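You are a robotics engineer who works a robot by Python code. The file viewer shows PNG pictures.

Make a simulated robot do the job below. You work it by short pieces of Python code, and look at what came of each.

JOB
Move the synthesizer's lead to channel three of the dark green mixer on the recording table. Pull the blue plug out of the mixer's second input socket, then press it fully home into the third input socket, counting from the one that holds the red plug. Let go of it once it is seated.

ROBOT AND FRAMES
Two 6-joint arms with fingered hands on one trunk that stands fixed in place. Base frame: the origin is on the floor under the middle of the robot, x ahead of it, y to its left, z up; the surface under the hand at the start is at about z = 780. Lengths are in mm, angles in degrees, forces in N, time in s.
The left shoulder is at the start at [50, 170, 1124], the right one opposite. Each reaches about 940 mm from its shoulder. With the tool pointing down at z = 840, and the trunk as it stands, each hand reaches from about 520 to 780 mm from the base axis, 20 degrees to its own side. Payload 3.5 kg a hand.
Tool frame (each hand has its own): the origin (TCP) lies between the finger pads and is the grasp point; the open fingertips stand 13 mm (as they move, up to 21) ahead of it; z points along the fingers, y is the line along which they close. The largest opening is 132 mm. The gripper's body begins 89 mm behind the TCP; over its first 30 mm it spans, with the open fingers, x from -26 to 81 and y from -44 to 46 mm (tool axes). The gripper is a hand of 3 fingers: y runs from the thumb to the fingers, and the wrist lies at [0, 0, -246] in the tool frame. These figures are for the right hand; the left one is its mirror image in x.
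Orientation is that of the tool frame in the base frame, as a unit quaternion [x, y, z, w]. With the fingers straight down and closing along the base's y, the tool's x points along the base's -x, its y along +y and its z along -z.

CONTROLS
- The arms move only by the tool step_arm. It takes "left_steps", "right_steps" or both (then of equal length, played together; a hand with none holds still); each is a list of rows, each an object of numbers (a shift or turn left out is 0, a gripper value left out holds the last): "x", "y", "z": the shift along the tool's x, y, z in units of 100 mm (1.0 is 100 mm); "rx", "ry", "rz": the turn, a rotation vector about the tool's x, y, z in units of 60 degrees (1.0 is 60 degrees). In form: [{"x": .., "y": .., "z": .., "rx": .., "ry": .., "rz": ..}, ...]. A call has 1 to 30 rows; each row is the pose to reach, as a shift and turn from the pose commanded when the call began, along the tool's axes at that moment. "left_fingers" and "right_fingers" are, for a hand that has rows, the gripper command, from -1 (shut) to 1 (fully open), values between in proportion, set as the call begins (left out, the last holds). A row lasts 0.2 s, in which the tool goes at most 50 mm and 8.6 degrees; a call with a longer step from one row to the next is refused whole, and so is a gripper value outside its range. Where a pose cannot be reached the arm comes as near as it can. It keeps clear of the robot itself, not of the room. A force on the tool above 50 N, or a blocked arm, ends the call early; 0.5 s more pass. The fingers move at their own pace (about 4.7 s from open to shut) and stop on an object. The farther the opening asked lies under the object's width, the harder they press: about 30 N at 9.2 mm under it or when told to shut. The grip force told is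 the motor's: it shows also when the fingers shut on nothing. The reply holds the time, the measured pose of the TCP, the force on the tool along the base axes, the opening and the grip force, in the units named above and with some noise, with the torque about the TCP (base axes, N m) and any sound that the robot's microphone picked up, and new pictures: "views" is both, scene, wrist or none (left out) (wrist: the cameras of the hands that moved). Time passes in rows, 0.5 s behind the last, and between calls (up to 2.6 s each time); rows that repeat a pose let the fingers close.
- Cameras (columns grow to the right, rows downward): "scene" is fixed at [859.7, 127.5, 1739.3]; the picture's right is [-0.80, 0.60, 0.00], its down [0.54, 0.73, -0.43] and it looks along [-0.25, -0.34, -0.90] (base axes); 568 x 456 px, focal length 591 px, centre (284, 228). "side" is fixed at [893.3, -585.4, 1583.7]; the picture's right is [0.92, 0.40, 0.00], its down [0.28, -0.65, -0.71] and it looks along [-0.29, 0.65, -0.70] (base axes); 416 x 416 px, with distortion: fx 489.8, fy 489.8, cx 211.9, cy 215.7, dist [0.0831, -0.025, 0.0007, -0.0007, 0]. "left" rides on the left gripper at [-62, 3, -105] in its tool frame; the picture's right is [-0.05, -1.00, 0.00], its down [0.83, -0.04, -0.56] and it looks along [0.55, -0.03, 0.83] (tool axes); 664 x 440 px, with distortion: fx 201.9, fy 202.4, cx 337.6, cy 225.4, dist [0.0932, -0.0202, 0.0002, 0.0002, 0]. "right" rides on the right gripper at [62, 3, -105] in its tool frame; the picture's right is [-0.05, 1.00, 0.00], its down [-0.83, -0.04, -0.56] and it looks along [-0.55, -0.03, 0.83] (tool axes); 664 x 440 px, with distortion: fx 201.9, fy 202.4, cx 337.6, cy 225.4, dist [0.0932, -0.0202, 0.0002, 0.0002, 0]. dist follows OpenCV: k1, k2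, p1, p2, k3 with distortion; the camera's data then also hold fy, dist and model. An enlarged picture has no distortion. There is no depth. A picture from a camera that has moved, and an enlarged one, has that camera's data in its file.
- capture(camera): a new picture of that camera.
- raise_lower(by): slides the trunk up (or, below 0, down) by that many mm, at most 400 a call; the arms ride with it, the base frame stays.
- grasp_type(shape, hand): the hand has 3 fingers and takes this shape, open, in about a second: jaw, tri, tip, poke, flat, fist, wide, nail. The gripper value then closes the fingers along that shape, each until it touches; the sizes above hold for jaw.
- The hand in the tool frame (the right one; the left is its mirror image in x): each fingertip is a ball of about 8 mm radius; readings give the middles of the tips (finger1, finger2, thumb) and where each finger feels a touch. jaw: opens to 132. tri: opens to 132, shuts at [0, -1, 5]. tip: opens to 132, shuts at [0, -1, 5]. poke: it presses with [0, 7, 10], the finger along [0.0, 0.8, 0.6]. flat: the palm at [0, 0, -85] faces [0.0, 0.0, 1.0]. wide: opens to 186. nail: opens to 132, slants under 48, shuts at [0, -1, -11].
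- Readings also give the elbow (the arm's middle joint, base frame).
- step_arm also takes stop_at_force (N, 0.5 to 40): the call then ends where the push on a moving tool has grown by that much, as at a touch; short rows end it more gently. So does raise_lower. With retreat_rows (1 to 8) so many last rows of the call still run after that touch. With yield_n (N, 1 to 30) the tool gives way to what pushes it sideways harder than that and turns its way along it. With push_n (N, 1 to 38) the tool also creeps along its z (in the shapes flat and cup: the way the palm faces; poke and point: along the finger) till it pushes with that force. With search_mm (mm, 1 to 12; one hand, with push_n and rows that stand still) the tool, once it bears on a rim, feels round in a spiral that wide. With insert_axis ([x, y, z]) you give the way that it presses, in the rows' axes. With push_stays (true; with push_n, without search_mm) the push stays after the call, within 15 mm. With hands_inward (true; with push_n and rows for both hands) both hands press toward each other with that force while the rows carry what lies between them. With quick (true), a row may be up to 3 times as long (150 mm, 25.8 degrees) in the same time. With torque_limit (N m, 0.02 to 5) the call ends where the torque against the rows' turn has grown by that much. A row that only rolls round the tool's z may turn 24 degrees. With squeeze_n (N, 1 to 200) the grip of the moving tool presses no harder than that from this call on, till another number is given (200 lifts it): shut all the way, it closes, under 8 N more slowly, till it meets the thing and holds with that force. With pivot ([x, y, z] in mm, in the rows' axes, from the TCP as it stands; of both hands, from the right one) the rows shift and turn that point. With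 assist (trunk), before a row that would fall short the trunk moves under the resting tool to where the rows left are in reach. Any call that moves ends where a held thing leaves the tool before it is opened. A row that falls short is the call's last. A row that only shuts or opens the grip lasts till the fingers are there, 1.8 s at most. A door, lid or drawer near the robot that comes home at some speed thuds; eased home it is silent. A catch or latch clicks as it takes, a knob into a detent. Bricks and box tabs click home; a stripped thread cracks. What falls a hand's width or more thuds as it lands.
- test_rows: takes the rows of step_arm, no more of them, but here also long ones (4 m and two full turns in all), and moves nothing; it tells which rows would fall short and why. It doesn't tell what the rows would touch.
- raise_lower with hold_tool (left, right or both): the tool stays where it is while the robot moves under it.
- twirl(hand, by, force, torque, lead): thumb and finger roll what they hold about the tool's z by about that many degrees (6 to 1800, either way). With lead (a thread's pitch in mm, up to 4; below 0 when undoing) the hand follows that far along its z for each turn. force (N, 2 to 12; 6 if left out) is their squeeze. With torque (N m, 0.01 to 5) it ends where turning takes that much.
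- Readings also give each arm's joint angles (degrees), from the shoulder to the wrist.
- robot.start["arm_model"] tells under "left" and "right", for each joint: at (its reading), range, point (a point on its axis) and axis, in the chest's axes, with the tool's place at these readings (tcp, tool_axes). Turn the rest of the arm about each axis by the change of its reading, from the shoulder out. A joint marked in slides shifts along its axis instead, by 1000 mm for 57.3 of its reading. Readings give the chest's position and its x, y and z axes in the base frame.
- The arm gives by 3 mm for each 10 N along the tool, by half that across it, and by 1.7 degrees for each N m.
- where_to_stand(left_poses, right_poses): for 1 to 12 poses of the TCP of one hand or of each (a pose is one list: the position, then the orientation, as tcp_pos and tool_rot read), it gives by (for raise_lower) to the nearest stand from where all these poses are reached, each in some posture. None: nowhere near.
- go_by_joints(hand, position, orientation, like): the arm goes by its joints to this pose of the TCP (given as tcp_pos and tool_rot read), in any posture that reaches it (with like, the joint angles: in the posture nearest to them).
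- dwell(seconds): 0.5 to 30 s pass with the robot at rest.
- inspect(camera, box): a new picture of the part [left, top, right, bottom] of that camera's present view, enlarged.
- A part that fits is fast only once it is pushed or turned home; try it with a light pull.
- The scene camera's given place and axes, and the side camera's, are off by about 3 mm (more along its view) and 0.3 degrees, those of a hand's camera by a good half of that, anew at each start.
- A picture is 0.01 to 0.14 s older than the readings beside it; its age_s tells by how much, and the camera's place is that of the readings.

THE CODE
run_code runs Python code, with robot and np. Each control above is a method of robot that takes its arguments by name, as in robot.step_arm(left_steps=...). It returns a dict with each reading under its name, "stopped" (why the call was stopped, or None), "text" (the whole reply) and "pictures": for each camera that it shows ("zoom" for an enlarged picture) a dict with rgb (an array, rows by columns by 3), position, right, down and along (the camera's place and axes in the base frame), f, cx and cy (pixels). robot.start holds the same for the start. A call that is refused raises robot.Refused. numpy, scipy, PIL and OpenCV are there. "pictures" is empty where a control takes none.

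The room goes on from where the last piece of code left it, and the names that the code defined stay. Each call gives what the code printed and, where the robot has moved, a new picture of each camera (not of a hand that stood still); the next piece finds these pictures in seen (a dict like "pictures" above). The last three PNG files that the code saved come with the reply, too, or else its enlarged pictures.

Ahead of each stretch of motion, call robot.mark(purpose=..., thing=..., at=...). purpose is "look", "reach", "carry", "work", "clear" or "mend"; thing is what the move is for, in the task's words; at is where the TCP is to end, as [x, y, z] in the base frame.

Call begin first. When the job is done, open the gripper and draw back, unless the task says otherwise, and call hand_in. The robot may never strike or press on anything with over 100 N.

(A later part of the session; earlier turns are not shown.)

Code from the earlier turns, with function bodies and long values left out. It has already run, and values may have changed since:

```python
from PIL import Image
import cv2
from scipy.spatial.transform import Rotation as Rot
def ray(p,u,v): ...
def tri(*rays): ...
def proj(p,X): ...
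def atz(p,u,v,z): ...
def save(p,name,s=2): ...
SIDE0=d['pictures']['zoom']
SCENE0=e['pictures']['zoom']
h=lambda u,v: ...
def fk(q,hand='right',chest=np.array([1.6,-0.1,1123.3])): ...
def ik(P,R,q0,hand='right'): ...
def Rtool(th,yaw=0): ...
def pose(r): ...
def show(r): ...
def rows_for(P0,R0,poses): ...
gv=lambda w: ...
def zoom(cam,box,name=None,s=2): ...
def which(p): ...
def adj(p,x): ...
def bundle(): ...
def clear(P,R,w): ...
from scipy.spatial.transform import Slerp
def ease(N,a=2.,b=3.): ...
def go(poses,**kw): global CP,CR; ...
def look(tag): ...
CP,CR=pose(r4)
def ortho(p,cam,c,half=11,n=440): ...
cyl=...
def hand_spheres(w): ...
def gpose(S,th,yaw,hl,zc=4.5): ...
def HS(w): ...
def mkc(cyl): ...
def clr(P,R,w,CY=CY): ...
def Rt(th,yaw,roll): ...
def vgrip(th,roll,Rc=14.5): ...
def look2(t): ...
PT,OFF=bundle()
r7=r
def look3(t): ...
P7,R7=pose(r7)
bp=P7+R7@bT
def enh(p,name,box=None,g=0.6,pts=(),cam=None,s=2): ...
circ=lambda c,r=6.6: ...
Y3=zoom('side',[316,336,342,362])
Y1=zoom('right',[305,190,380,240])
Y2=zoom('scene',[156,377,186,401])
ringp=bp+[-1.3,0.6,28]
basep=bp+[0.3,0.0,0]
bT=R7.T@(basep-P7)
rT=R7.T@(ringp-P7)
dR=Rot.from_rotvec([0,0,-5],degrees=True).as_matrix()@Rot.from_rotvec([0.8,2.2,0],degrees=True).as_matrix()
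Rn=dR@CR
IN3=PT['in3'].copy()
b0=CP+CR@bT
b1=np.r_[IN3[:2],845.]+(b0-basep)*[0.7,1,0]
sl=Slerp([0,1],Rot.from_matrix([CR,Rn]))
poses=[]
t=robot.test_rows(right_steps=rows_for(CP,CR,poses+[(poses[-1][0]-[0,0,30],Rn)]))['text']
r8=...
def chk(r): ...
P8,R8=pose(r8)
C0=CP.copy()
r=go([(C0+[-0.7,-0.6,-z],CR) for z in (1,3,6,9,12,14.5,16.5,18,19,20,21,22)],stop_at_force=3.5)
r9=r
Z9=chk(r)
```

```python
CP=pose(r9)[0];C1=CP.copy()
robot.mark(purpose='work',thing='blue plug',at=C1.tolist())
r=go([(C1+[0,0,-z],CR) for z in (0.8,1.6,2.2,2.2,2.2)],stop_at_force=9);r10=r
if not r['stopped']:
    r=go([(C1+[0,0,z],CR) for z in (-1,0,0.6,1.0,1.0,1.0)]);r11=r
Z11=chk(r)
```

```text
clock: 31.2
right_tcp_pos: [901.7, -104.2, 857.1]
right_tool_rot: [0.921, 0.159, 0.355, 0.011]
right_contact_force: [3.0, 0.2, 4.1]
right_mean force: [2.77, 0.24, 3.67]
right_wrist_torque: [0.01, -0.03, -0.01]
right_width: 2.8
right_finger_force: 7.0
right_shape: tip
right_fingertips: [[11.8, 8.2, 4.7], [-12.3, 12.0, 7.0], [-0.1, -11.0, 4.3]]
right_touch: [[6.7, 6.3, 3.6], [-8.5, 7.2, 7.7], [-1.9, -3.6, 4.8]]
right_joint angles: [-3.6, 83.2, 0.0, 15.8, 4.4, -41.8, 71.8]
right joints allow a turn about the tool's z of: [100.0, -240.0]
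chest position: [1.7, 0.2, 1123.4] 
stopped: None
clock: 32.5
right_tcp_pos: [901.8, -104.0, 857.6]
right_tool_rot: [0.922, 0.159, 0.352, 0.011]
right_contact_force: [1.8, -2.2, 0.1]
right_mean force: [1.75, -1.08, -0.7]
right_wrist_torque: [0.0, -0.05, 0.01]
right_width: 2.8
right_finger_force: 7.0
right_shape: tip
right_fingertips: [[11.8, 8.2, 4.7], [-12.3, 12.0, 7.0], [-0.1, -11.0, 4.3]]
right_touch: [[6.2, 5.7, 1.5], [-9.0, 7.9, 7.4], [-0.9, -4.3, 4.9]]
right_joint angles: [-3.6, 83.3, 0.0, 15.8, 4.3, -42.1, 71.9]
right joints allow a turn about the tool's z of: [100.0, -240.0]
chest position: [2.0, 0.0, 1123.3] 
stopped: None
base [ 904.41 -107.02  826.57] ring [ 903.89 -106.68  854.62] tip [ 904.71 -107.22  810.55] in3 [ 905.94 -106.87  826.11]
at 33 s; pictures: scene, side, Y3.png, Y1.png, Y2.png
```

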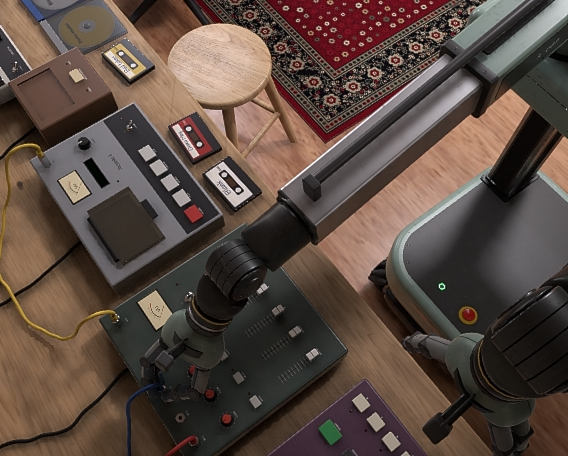

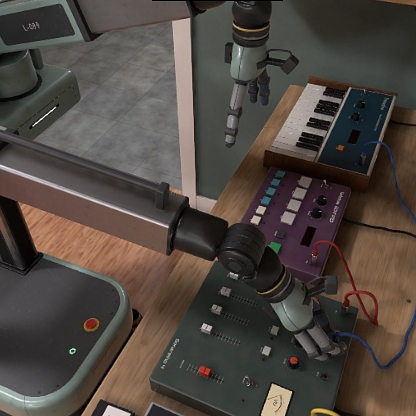

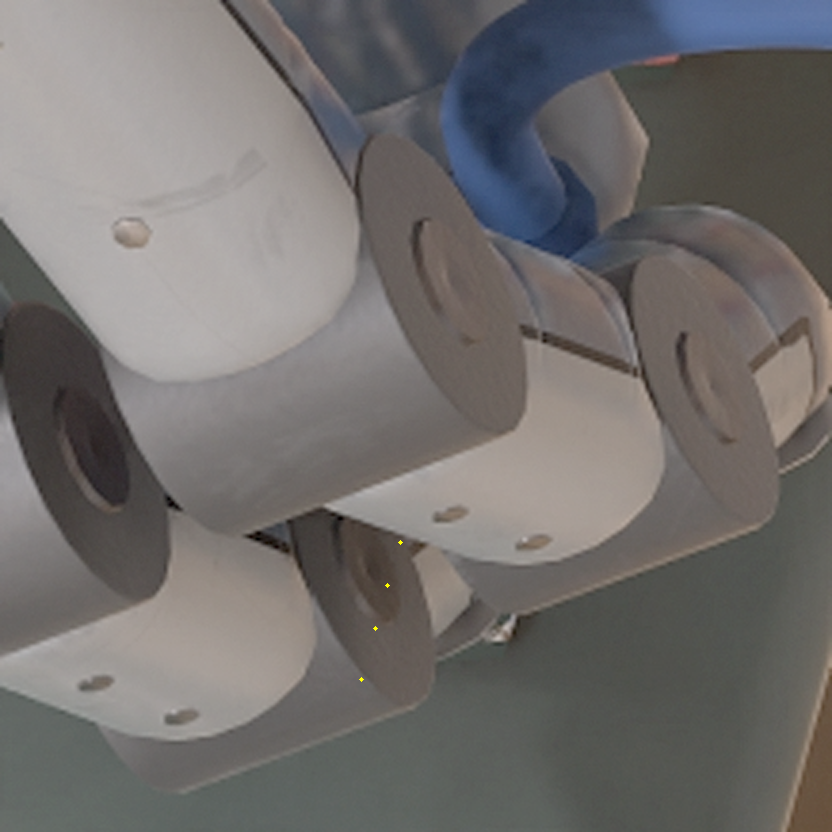

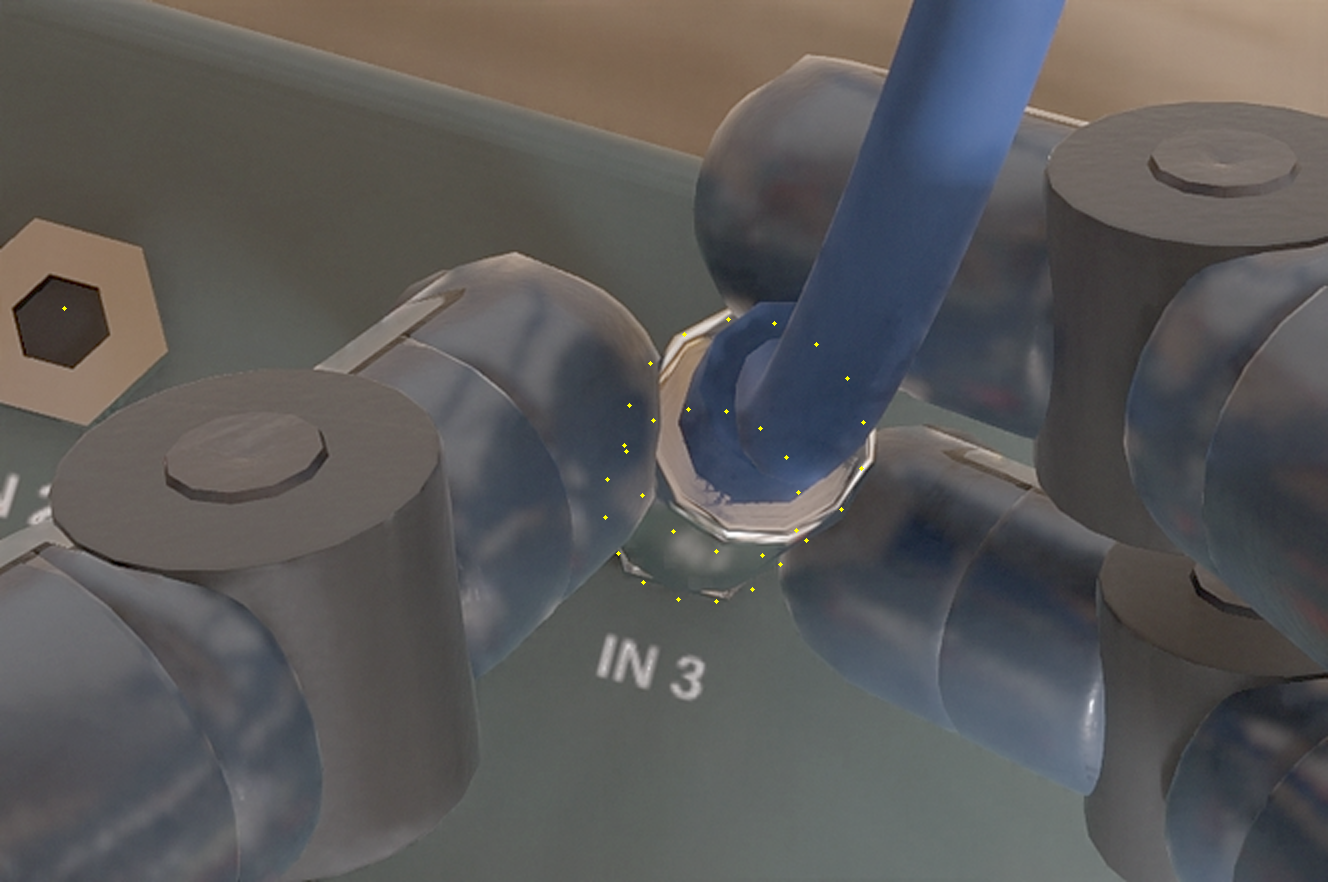

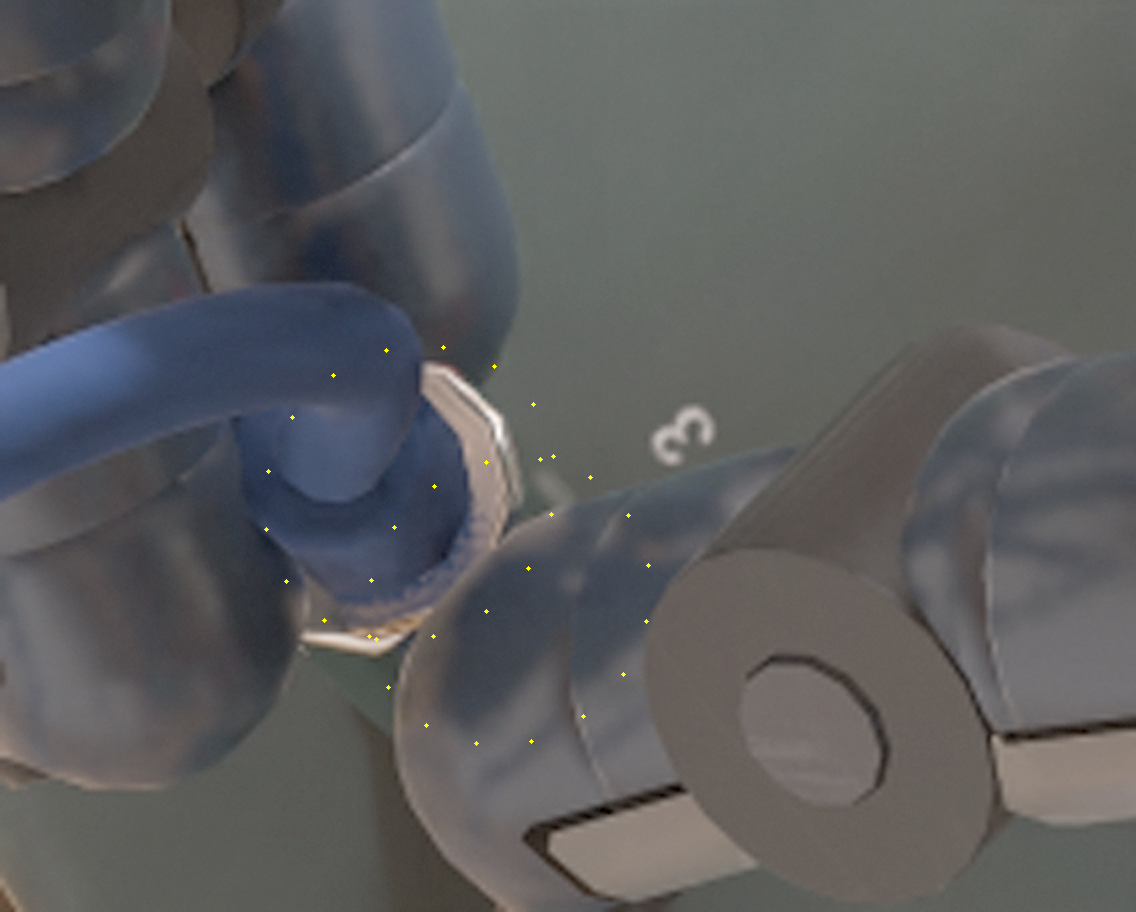

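```python
robot.mark(purpose='work',thing='blue plug',at=C1.tolist())
r=go([(C1+[0,0,z],CR) for z in (1.7,2.3,2.3,2.3)]);r12=r
Z12=chk(r)
Image.fromarray(np.hstack([Z9[2]['rgb'][0:200,170:416],Z12[2]['rgb'][0:200,170:416]])).resize((1476,600),Image.BICUBIC).save('cmp.png')
```

```text
clock: 33.4
right_tcp_pos: [901.9, -104.0, 857.7]
right_tool_rot: [0.922, 0.16, 0.352, 0.01]
right_contact_force: [3.0, -0.7, -3.1]
right_mean force: [2.95, -1.03, -2.08]
right_wrist_torque: [-0.04, 0.01, 0.04]
right_width: 3.5
right_finger_force: 6.7
right_shape: tip
right_fingertips: [[11.8, 8.2, 4.7], [-12.3, 12.0, 7.0], [-0.1, -11.0, 4.3]]
right_touch: [[6.3, 6.3, 0.0], [-9.2, 6.4, 6.9], [-0.6, -4.0, 5.6]]
right_joint angles: [-3.6, 83.3, 0.0, 15.8, 4.4, -42.2, 71.9]
right joints allow a turn about the tool's z of: [100.0, -240.0]
chest position: [1.5, 0.6, 1124.1] 
stopped: None
base [ 904.5  -106.98  826.67] ring [ 903.99 -106.67  854.71] tip [ 904.8  -107.16  810.64] in3 [ 905.94 -106.87  826.11]
at 33 s; pictures: scene, side, Y1.png, Y2.png, cmp.png
```

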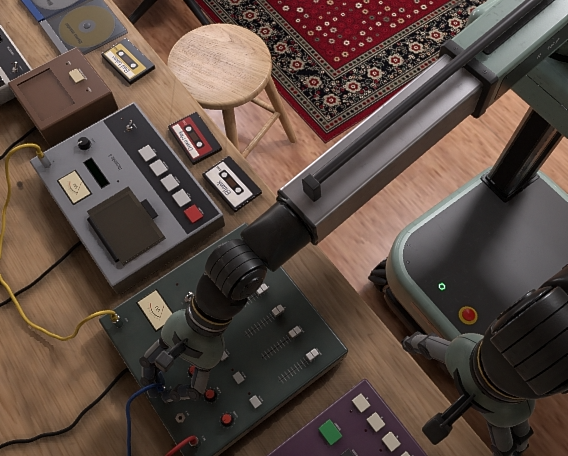

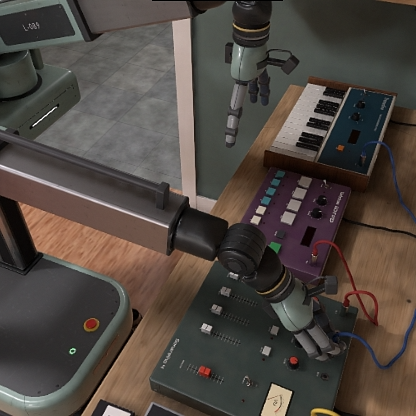

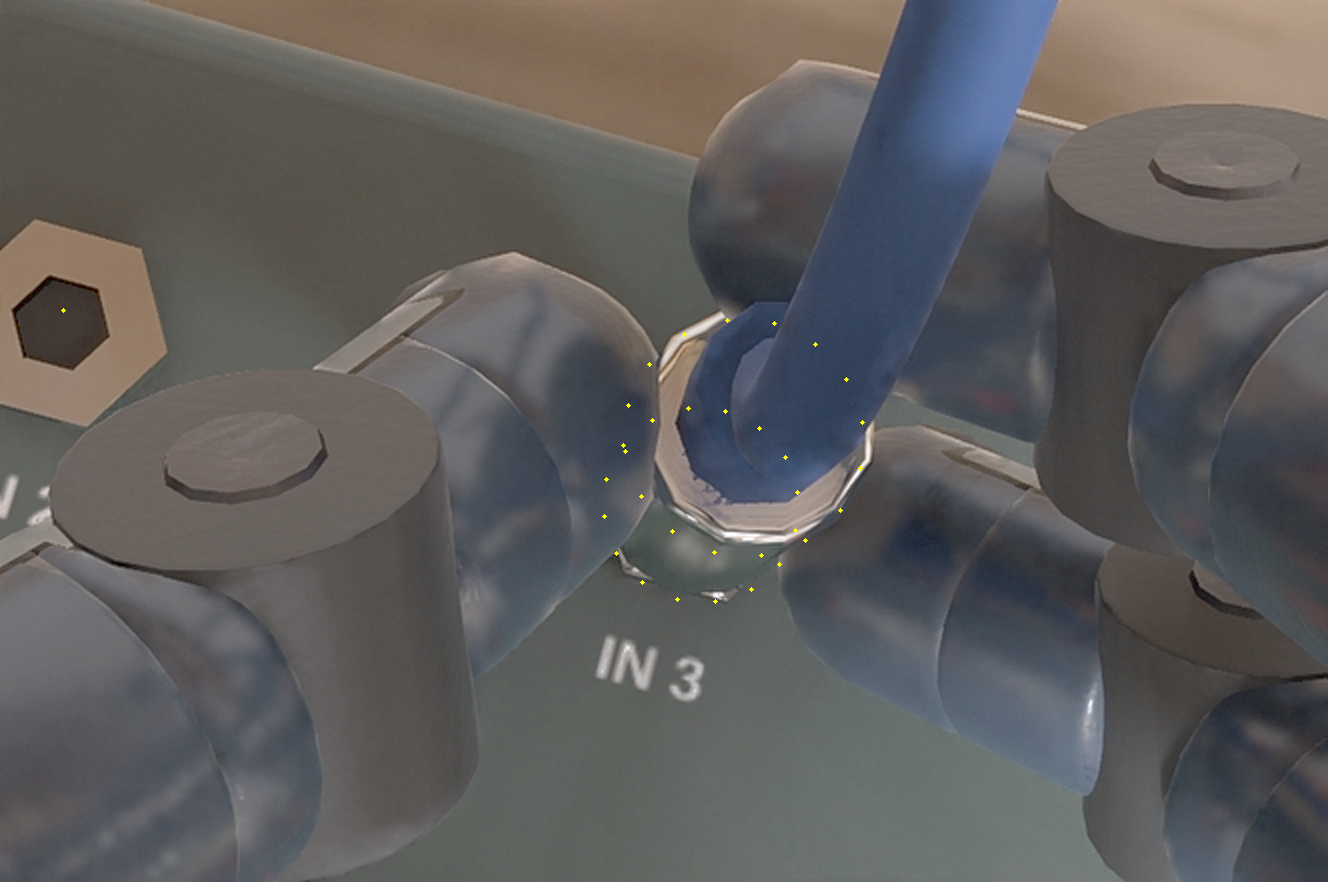

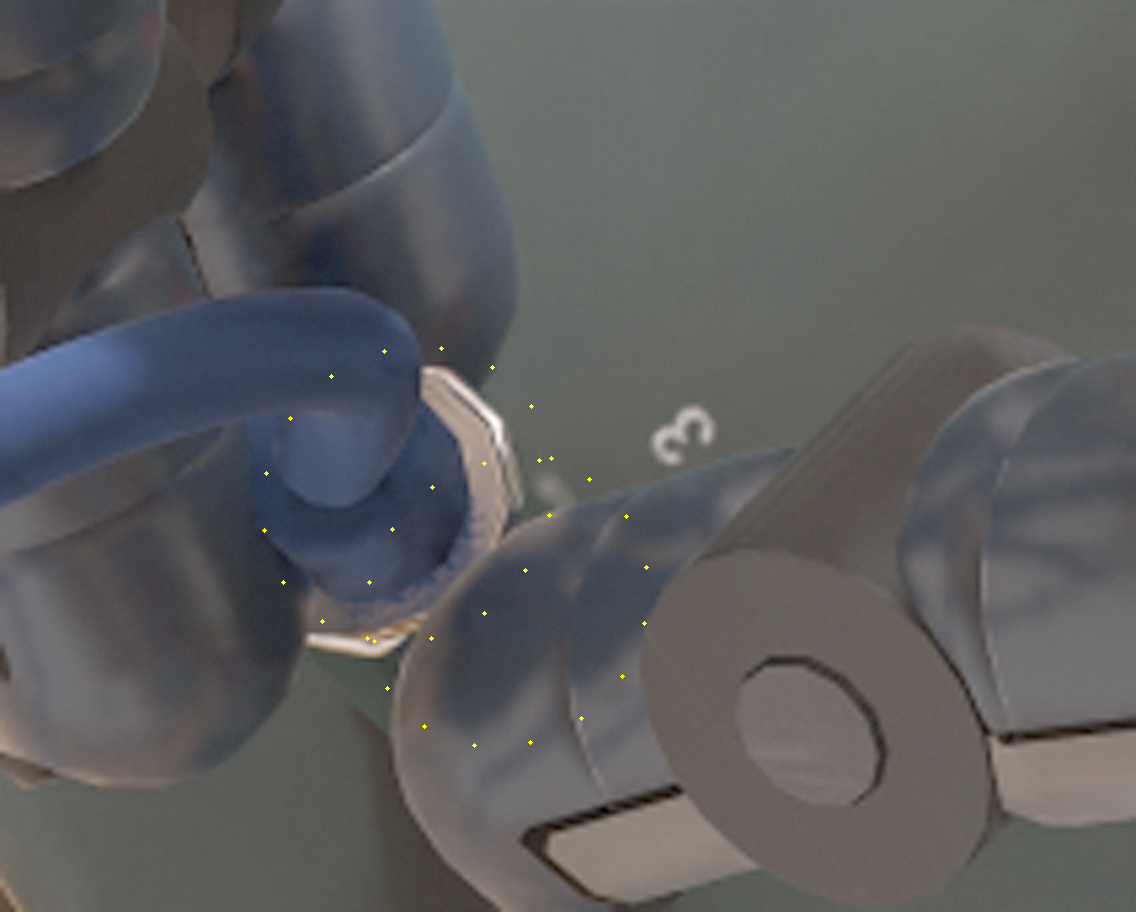

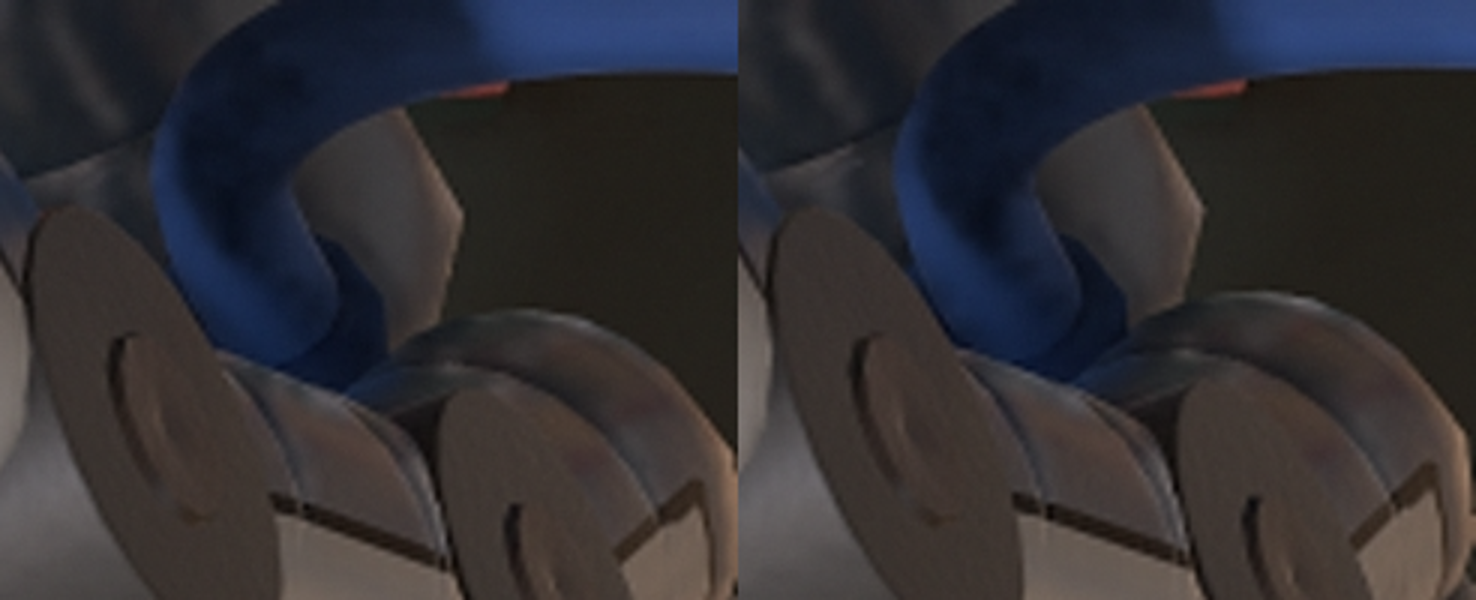

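```python
CYC=mkc(cyl+[(IN3[:2],6.6,885,'blue')])
END=C1-110*CR[:,2]+[0,0,25]
back=[(C1-110*t*CR[:,2]+[0,0,25*t*t],CR) for t in ease(9,4,3)]
print([clr(C1,CR,w) for w in (5,20,34)],[clr(P,R,34,CYC) for P,R in back],[clr(P,R,34+5.6*(i+1),CYC) for i,(P,R) in enumerate(back)],clr(END,CR,132,CYC))
robot.mark(purpose='clear',thing='blue plug',at=END.tolist())
r=go([(C1,CR)]*3,right_fingers=gv(34),squeeze_n=200)
if r['right_width']>26 and not r['stopped']:
    r=go(back,right_fingers=gv(80))
F1=zoom('side',[295,285,395,385],'F1.png');F2=zoom('scene',[120,345,230,455],'F2.png');F3=zoom('right',[255,120,425,230],'F3.png')
```

```text
[(30.3, 'th', 'knob2'), (26.9, 'th', 'knob2'), (24.0, 'th', 'knob2')] [(6.8, 'f12', 'blue'), (5.0, 'f12', 'blue'), (5.0, 'f12', 'blue'), (15.4, 'f12', 'blue'), (32.8, 'f12', 'blue'), (52.5, 'f12', 'blue'), (73.6, 'f12', 'blue'), (88.3, 'f12', 'blue'), (95.6, 'f-12', 'blue')] [(9.7, 'f12', 'blue'), (10.4, 'f12', 'blue'), (13.1, 'f12', 'blue'), (23.1, 'f12', 'blue'), (39.8, 'f12', 'blue'), (59.1, 'f12', 'blue'), (79.9, 'f12', 'blue'), (95.1, 'f12', 'blue'), (103.0, 'f-12', 'blue')] (100.5, 'f-12', 'yel')
clock: 34.6
right_tcp_pos: [901.4, -104.0, 855.9]
right_tool_rot: [0.922, 0.16, 0.352, 0.01]
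right_contact_force: [0.3, 0.2, 0.3]
right_mean force: [0.83, 0.05, -0.15]
right_wrist_torque: [-0.02, -0.02, -0.01]
right_width: 33.7
right_finger_force: 0.0
right_shape: tip
right_fingertips: [[11.6, 26.1, 5.3], [-11.9, 25.4, 6.1], [0.2, -25.7, 3.6]]
right_joint angles: [-3.6, 83.3, 0.0, 15.8, 4.4, -42.1, 71.9]
right joints allow a turn about the tool's z of: [100.0, -240.0]
chest position: [1.0, 0.6, 1124.1] 
stopped: None
clock: 36.9
right_tcp_pos: [829.1, -114.4, 963.6]
right_tool_rot: [0.922, 0.158, 0.354, 0.011]
right_contact_force: [0.4, -0.4, -0.5]
right_wrist_torque: [-0.03, 0.02, 0.02]
right_width: 78.8
right_finger_force: 0.0
right_shape: tip
right_fingertips: [[12.6, 47.9, 5.2], [-11.7, 48.1, 4.9], [-0.1, -49.7, 4.3]]
right_joint angles: [-3.1, 92.3, 0.0, 11.4, 4.2, -51.1, 72.2]
right joints allow a turn about the tool's z of: [100.0, -240.0]
chest position: [1.0, 1.1, 1124.8] 
stopped: None
at 37 s; pictures: scene, right, side, F1.png, F2.png, F3.png
```

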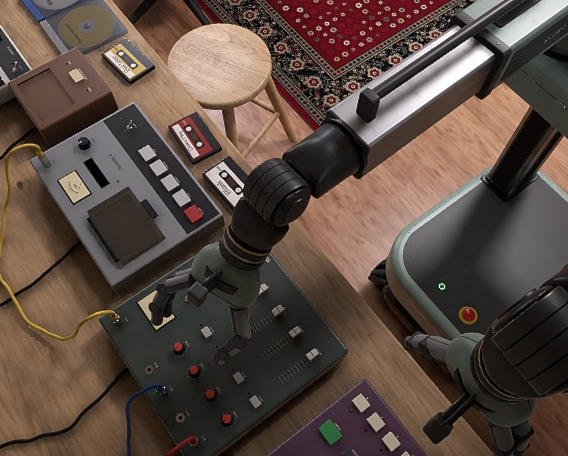

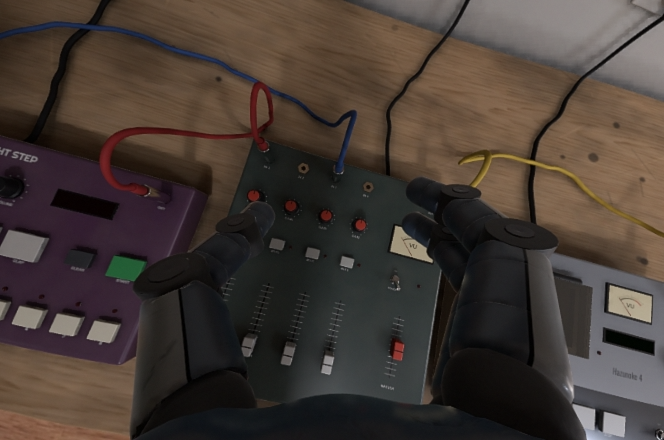

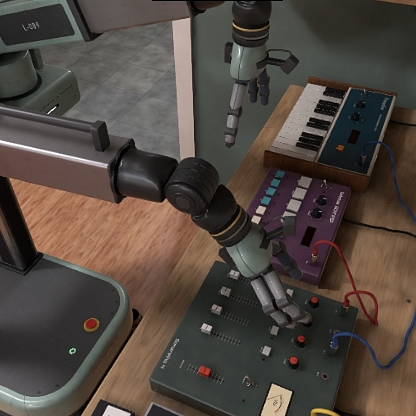

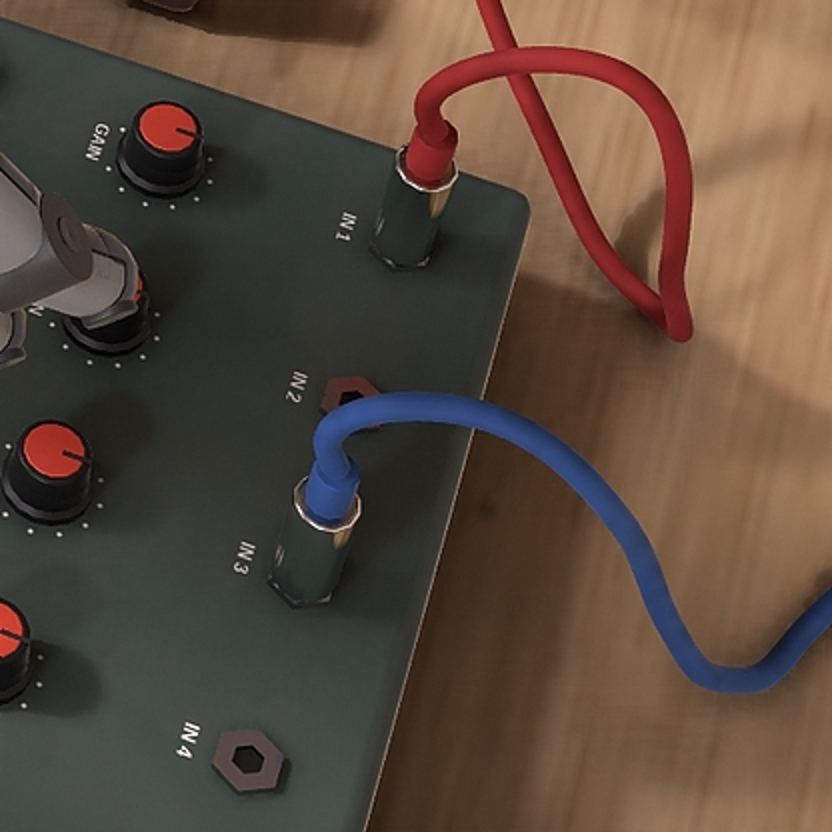

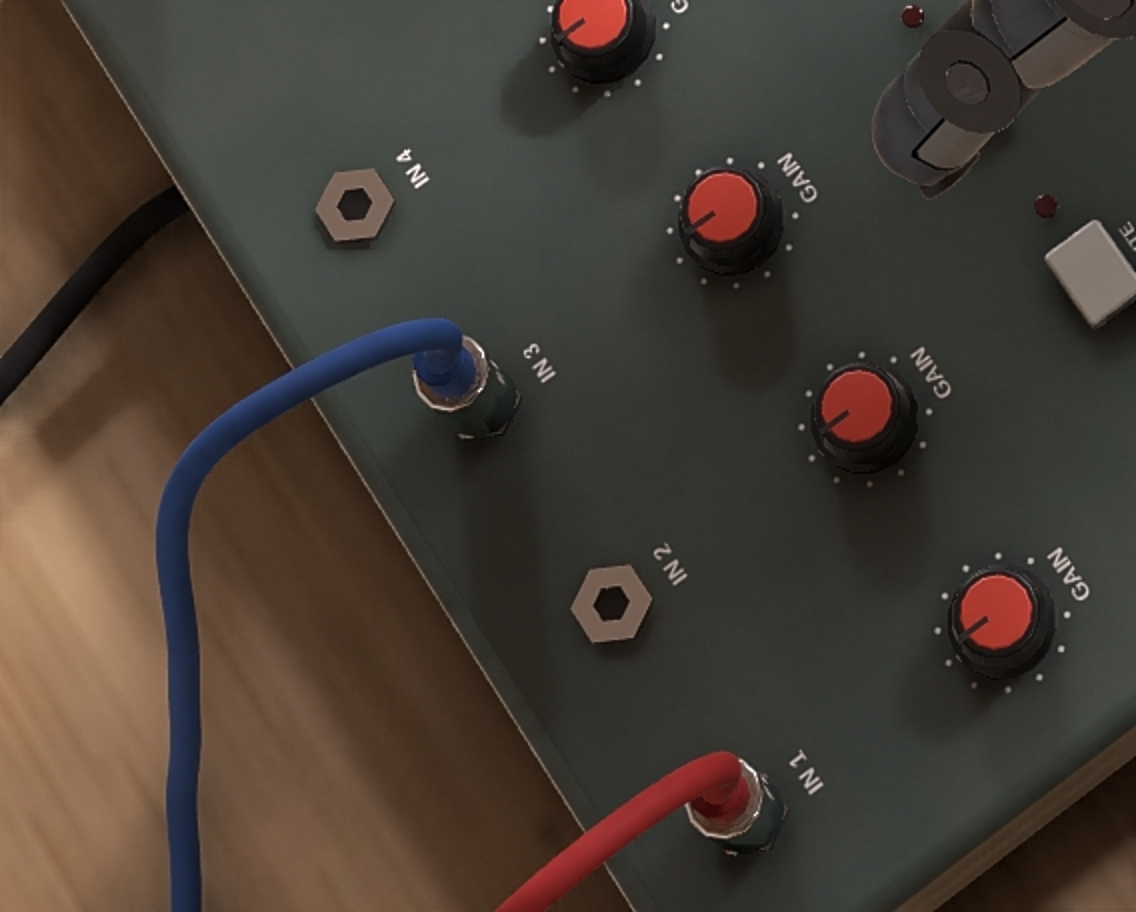

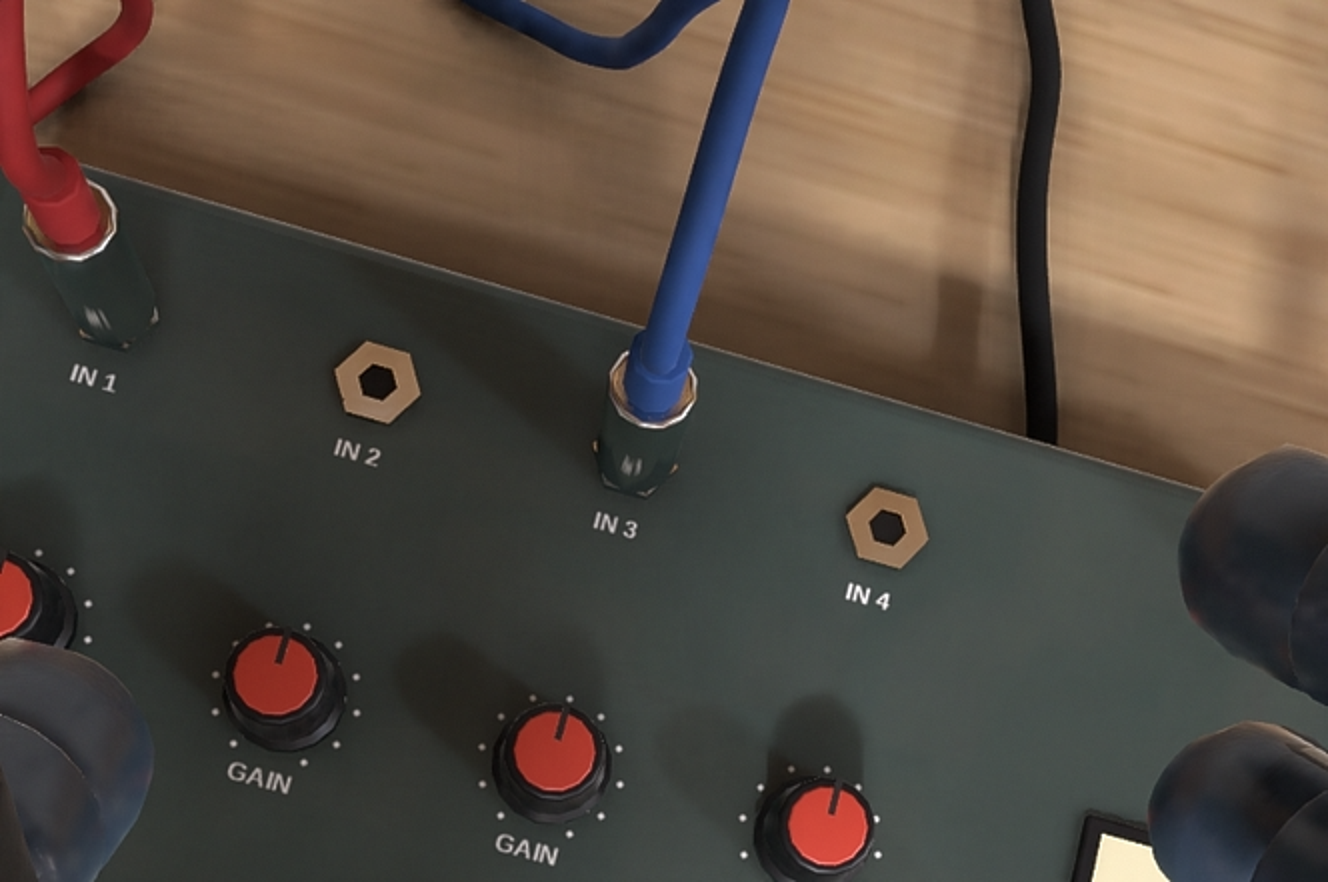

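```python
for n,a1,a2,a3 in [('blue',(327,503),(451,372),(653,387)),('red',(427,167),(724,802),(70,219))]:
    print(n,tri(ray(adj(F1,OFF['side']),*h(*a1)),ray(adj(F2,OFF['scene']),*h(*a2))))
print(PT['ring2'],IN3)
e=zoom('scene',[70,215,370,456]);d=zoom('side',[146,130,416,416])
Image.fromarray(np.hstack([SCENE0['rgb'],e['rgb']])).resize((1704,684),Image.BICUBIC).save('c1.png')
Image.fromarray(np.hstack([SIDE0['rgb'],d['rgb']])).resize((1664,832),Image.BICUBIC).save('c2.png')
```

```text
blue (array([ 905.88, -106.95,  854.19]), [0.09, 0.09])
red (array([906.28, -18.26, 853.61]), [0.05, 0.05])
[906.13 -62.83 854.09] [ 905.94 -106.87  826.11]
at 37 s; pictures: c1.png, c2.png
```

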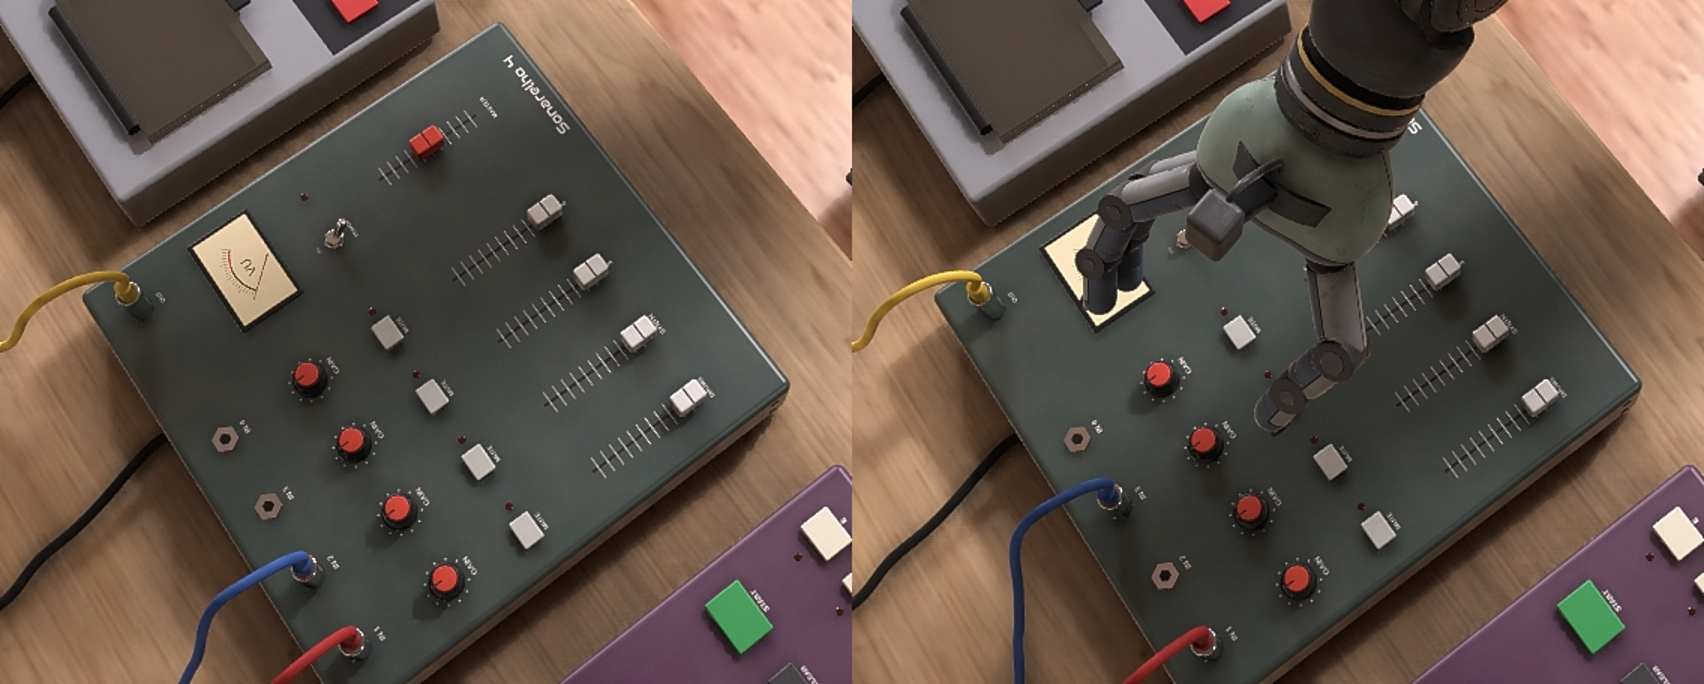

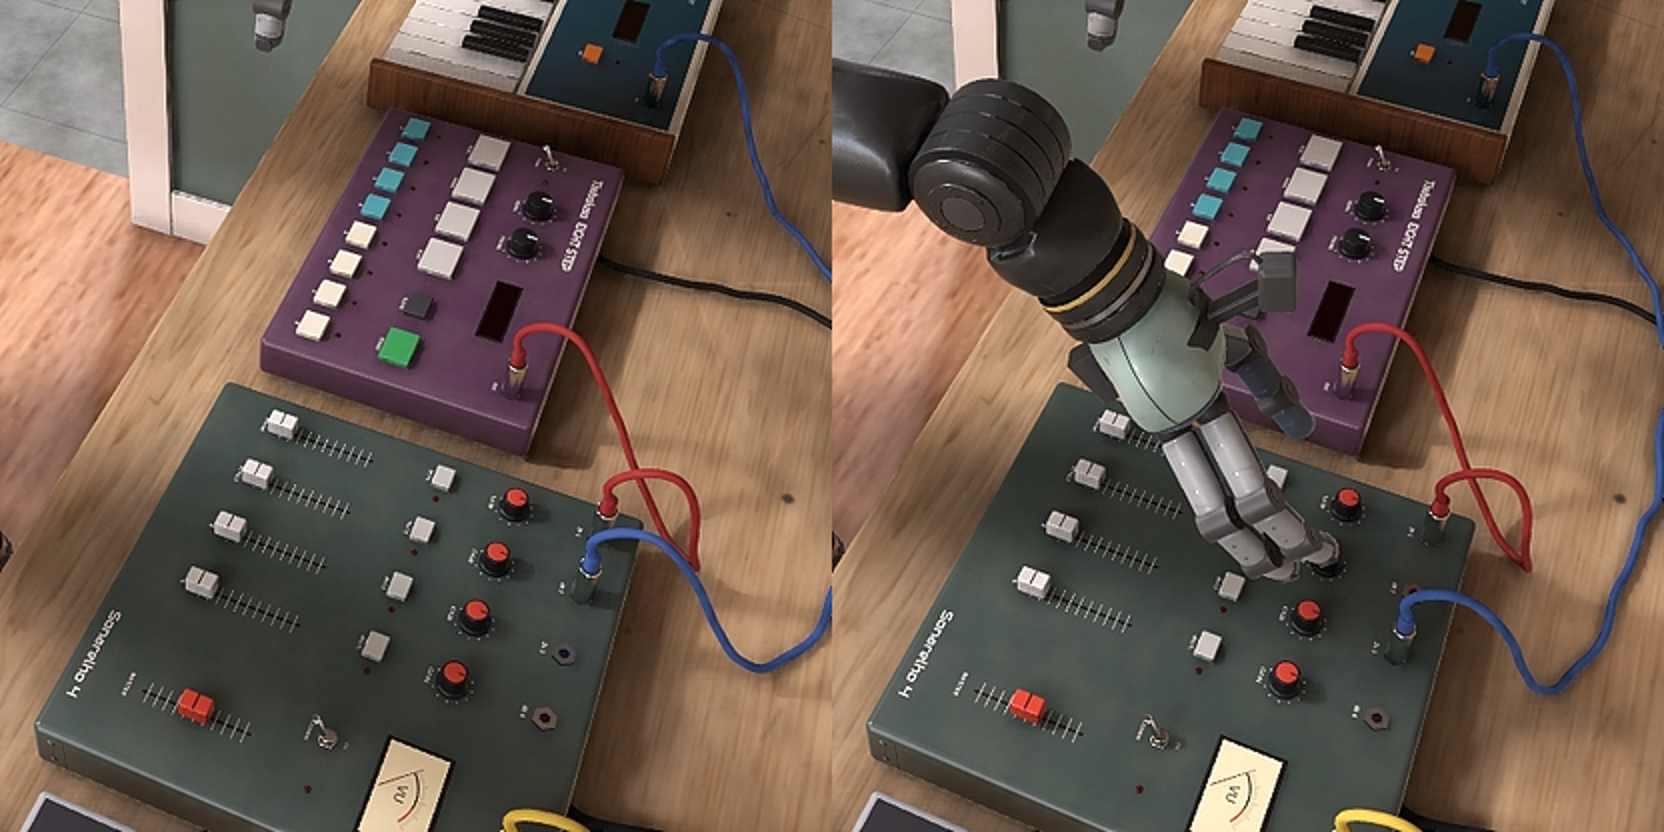

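Request:
hand_in()

```text
Handed in.
```

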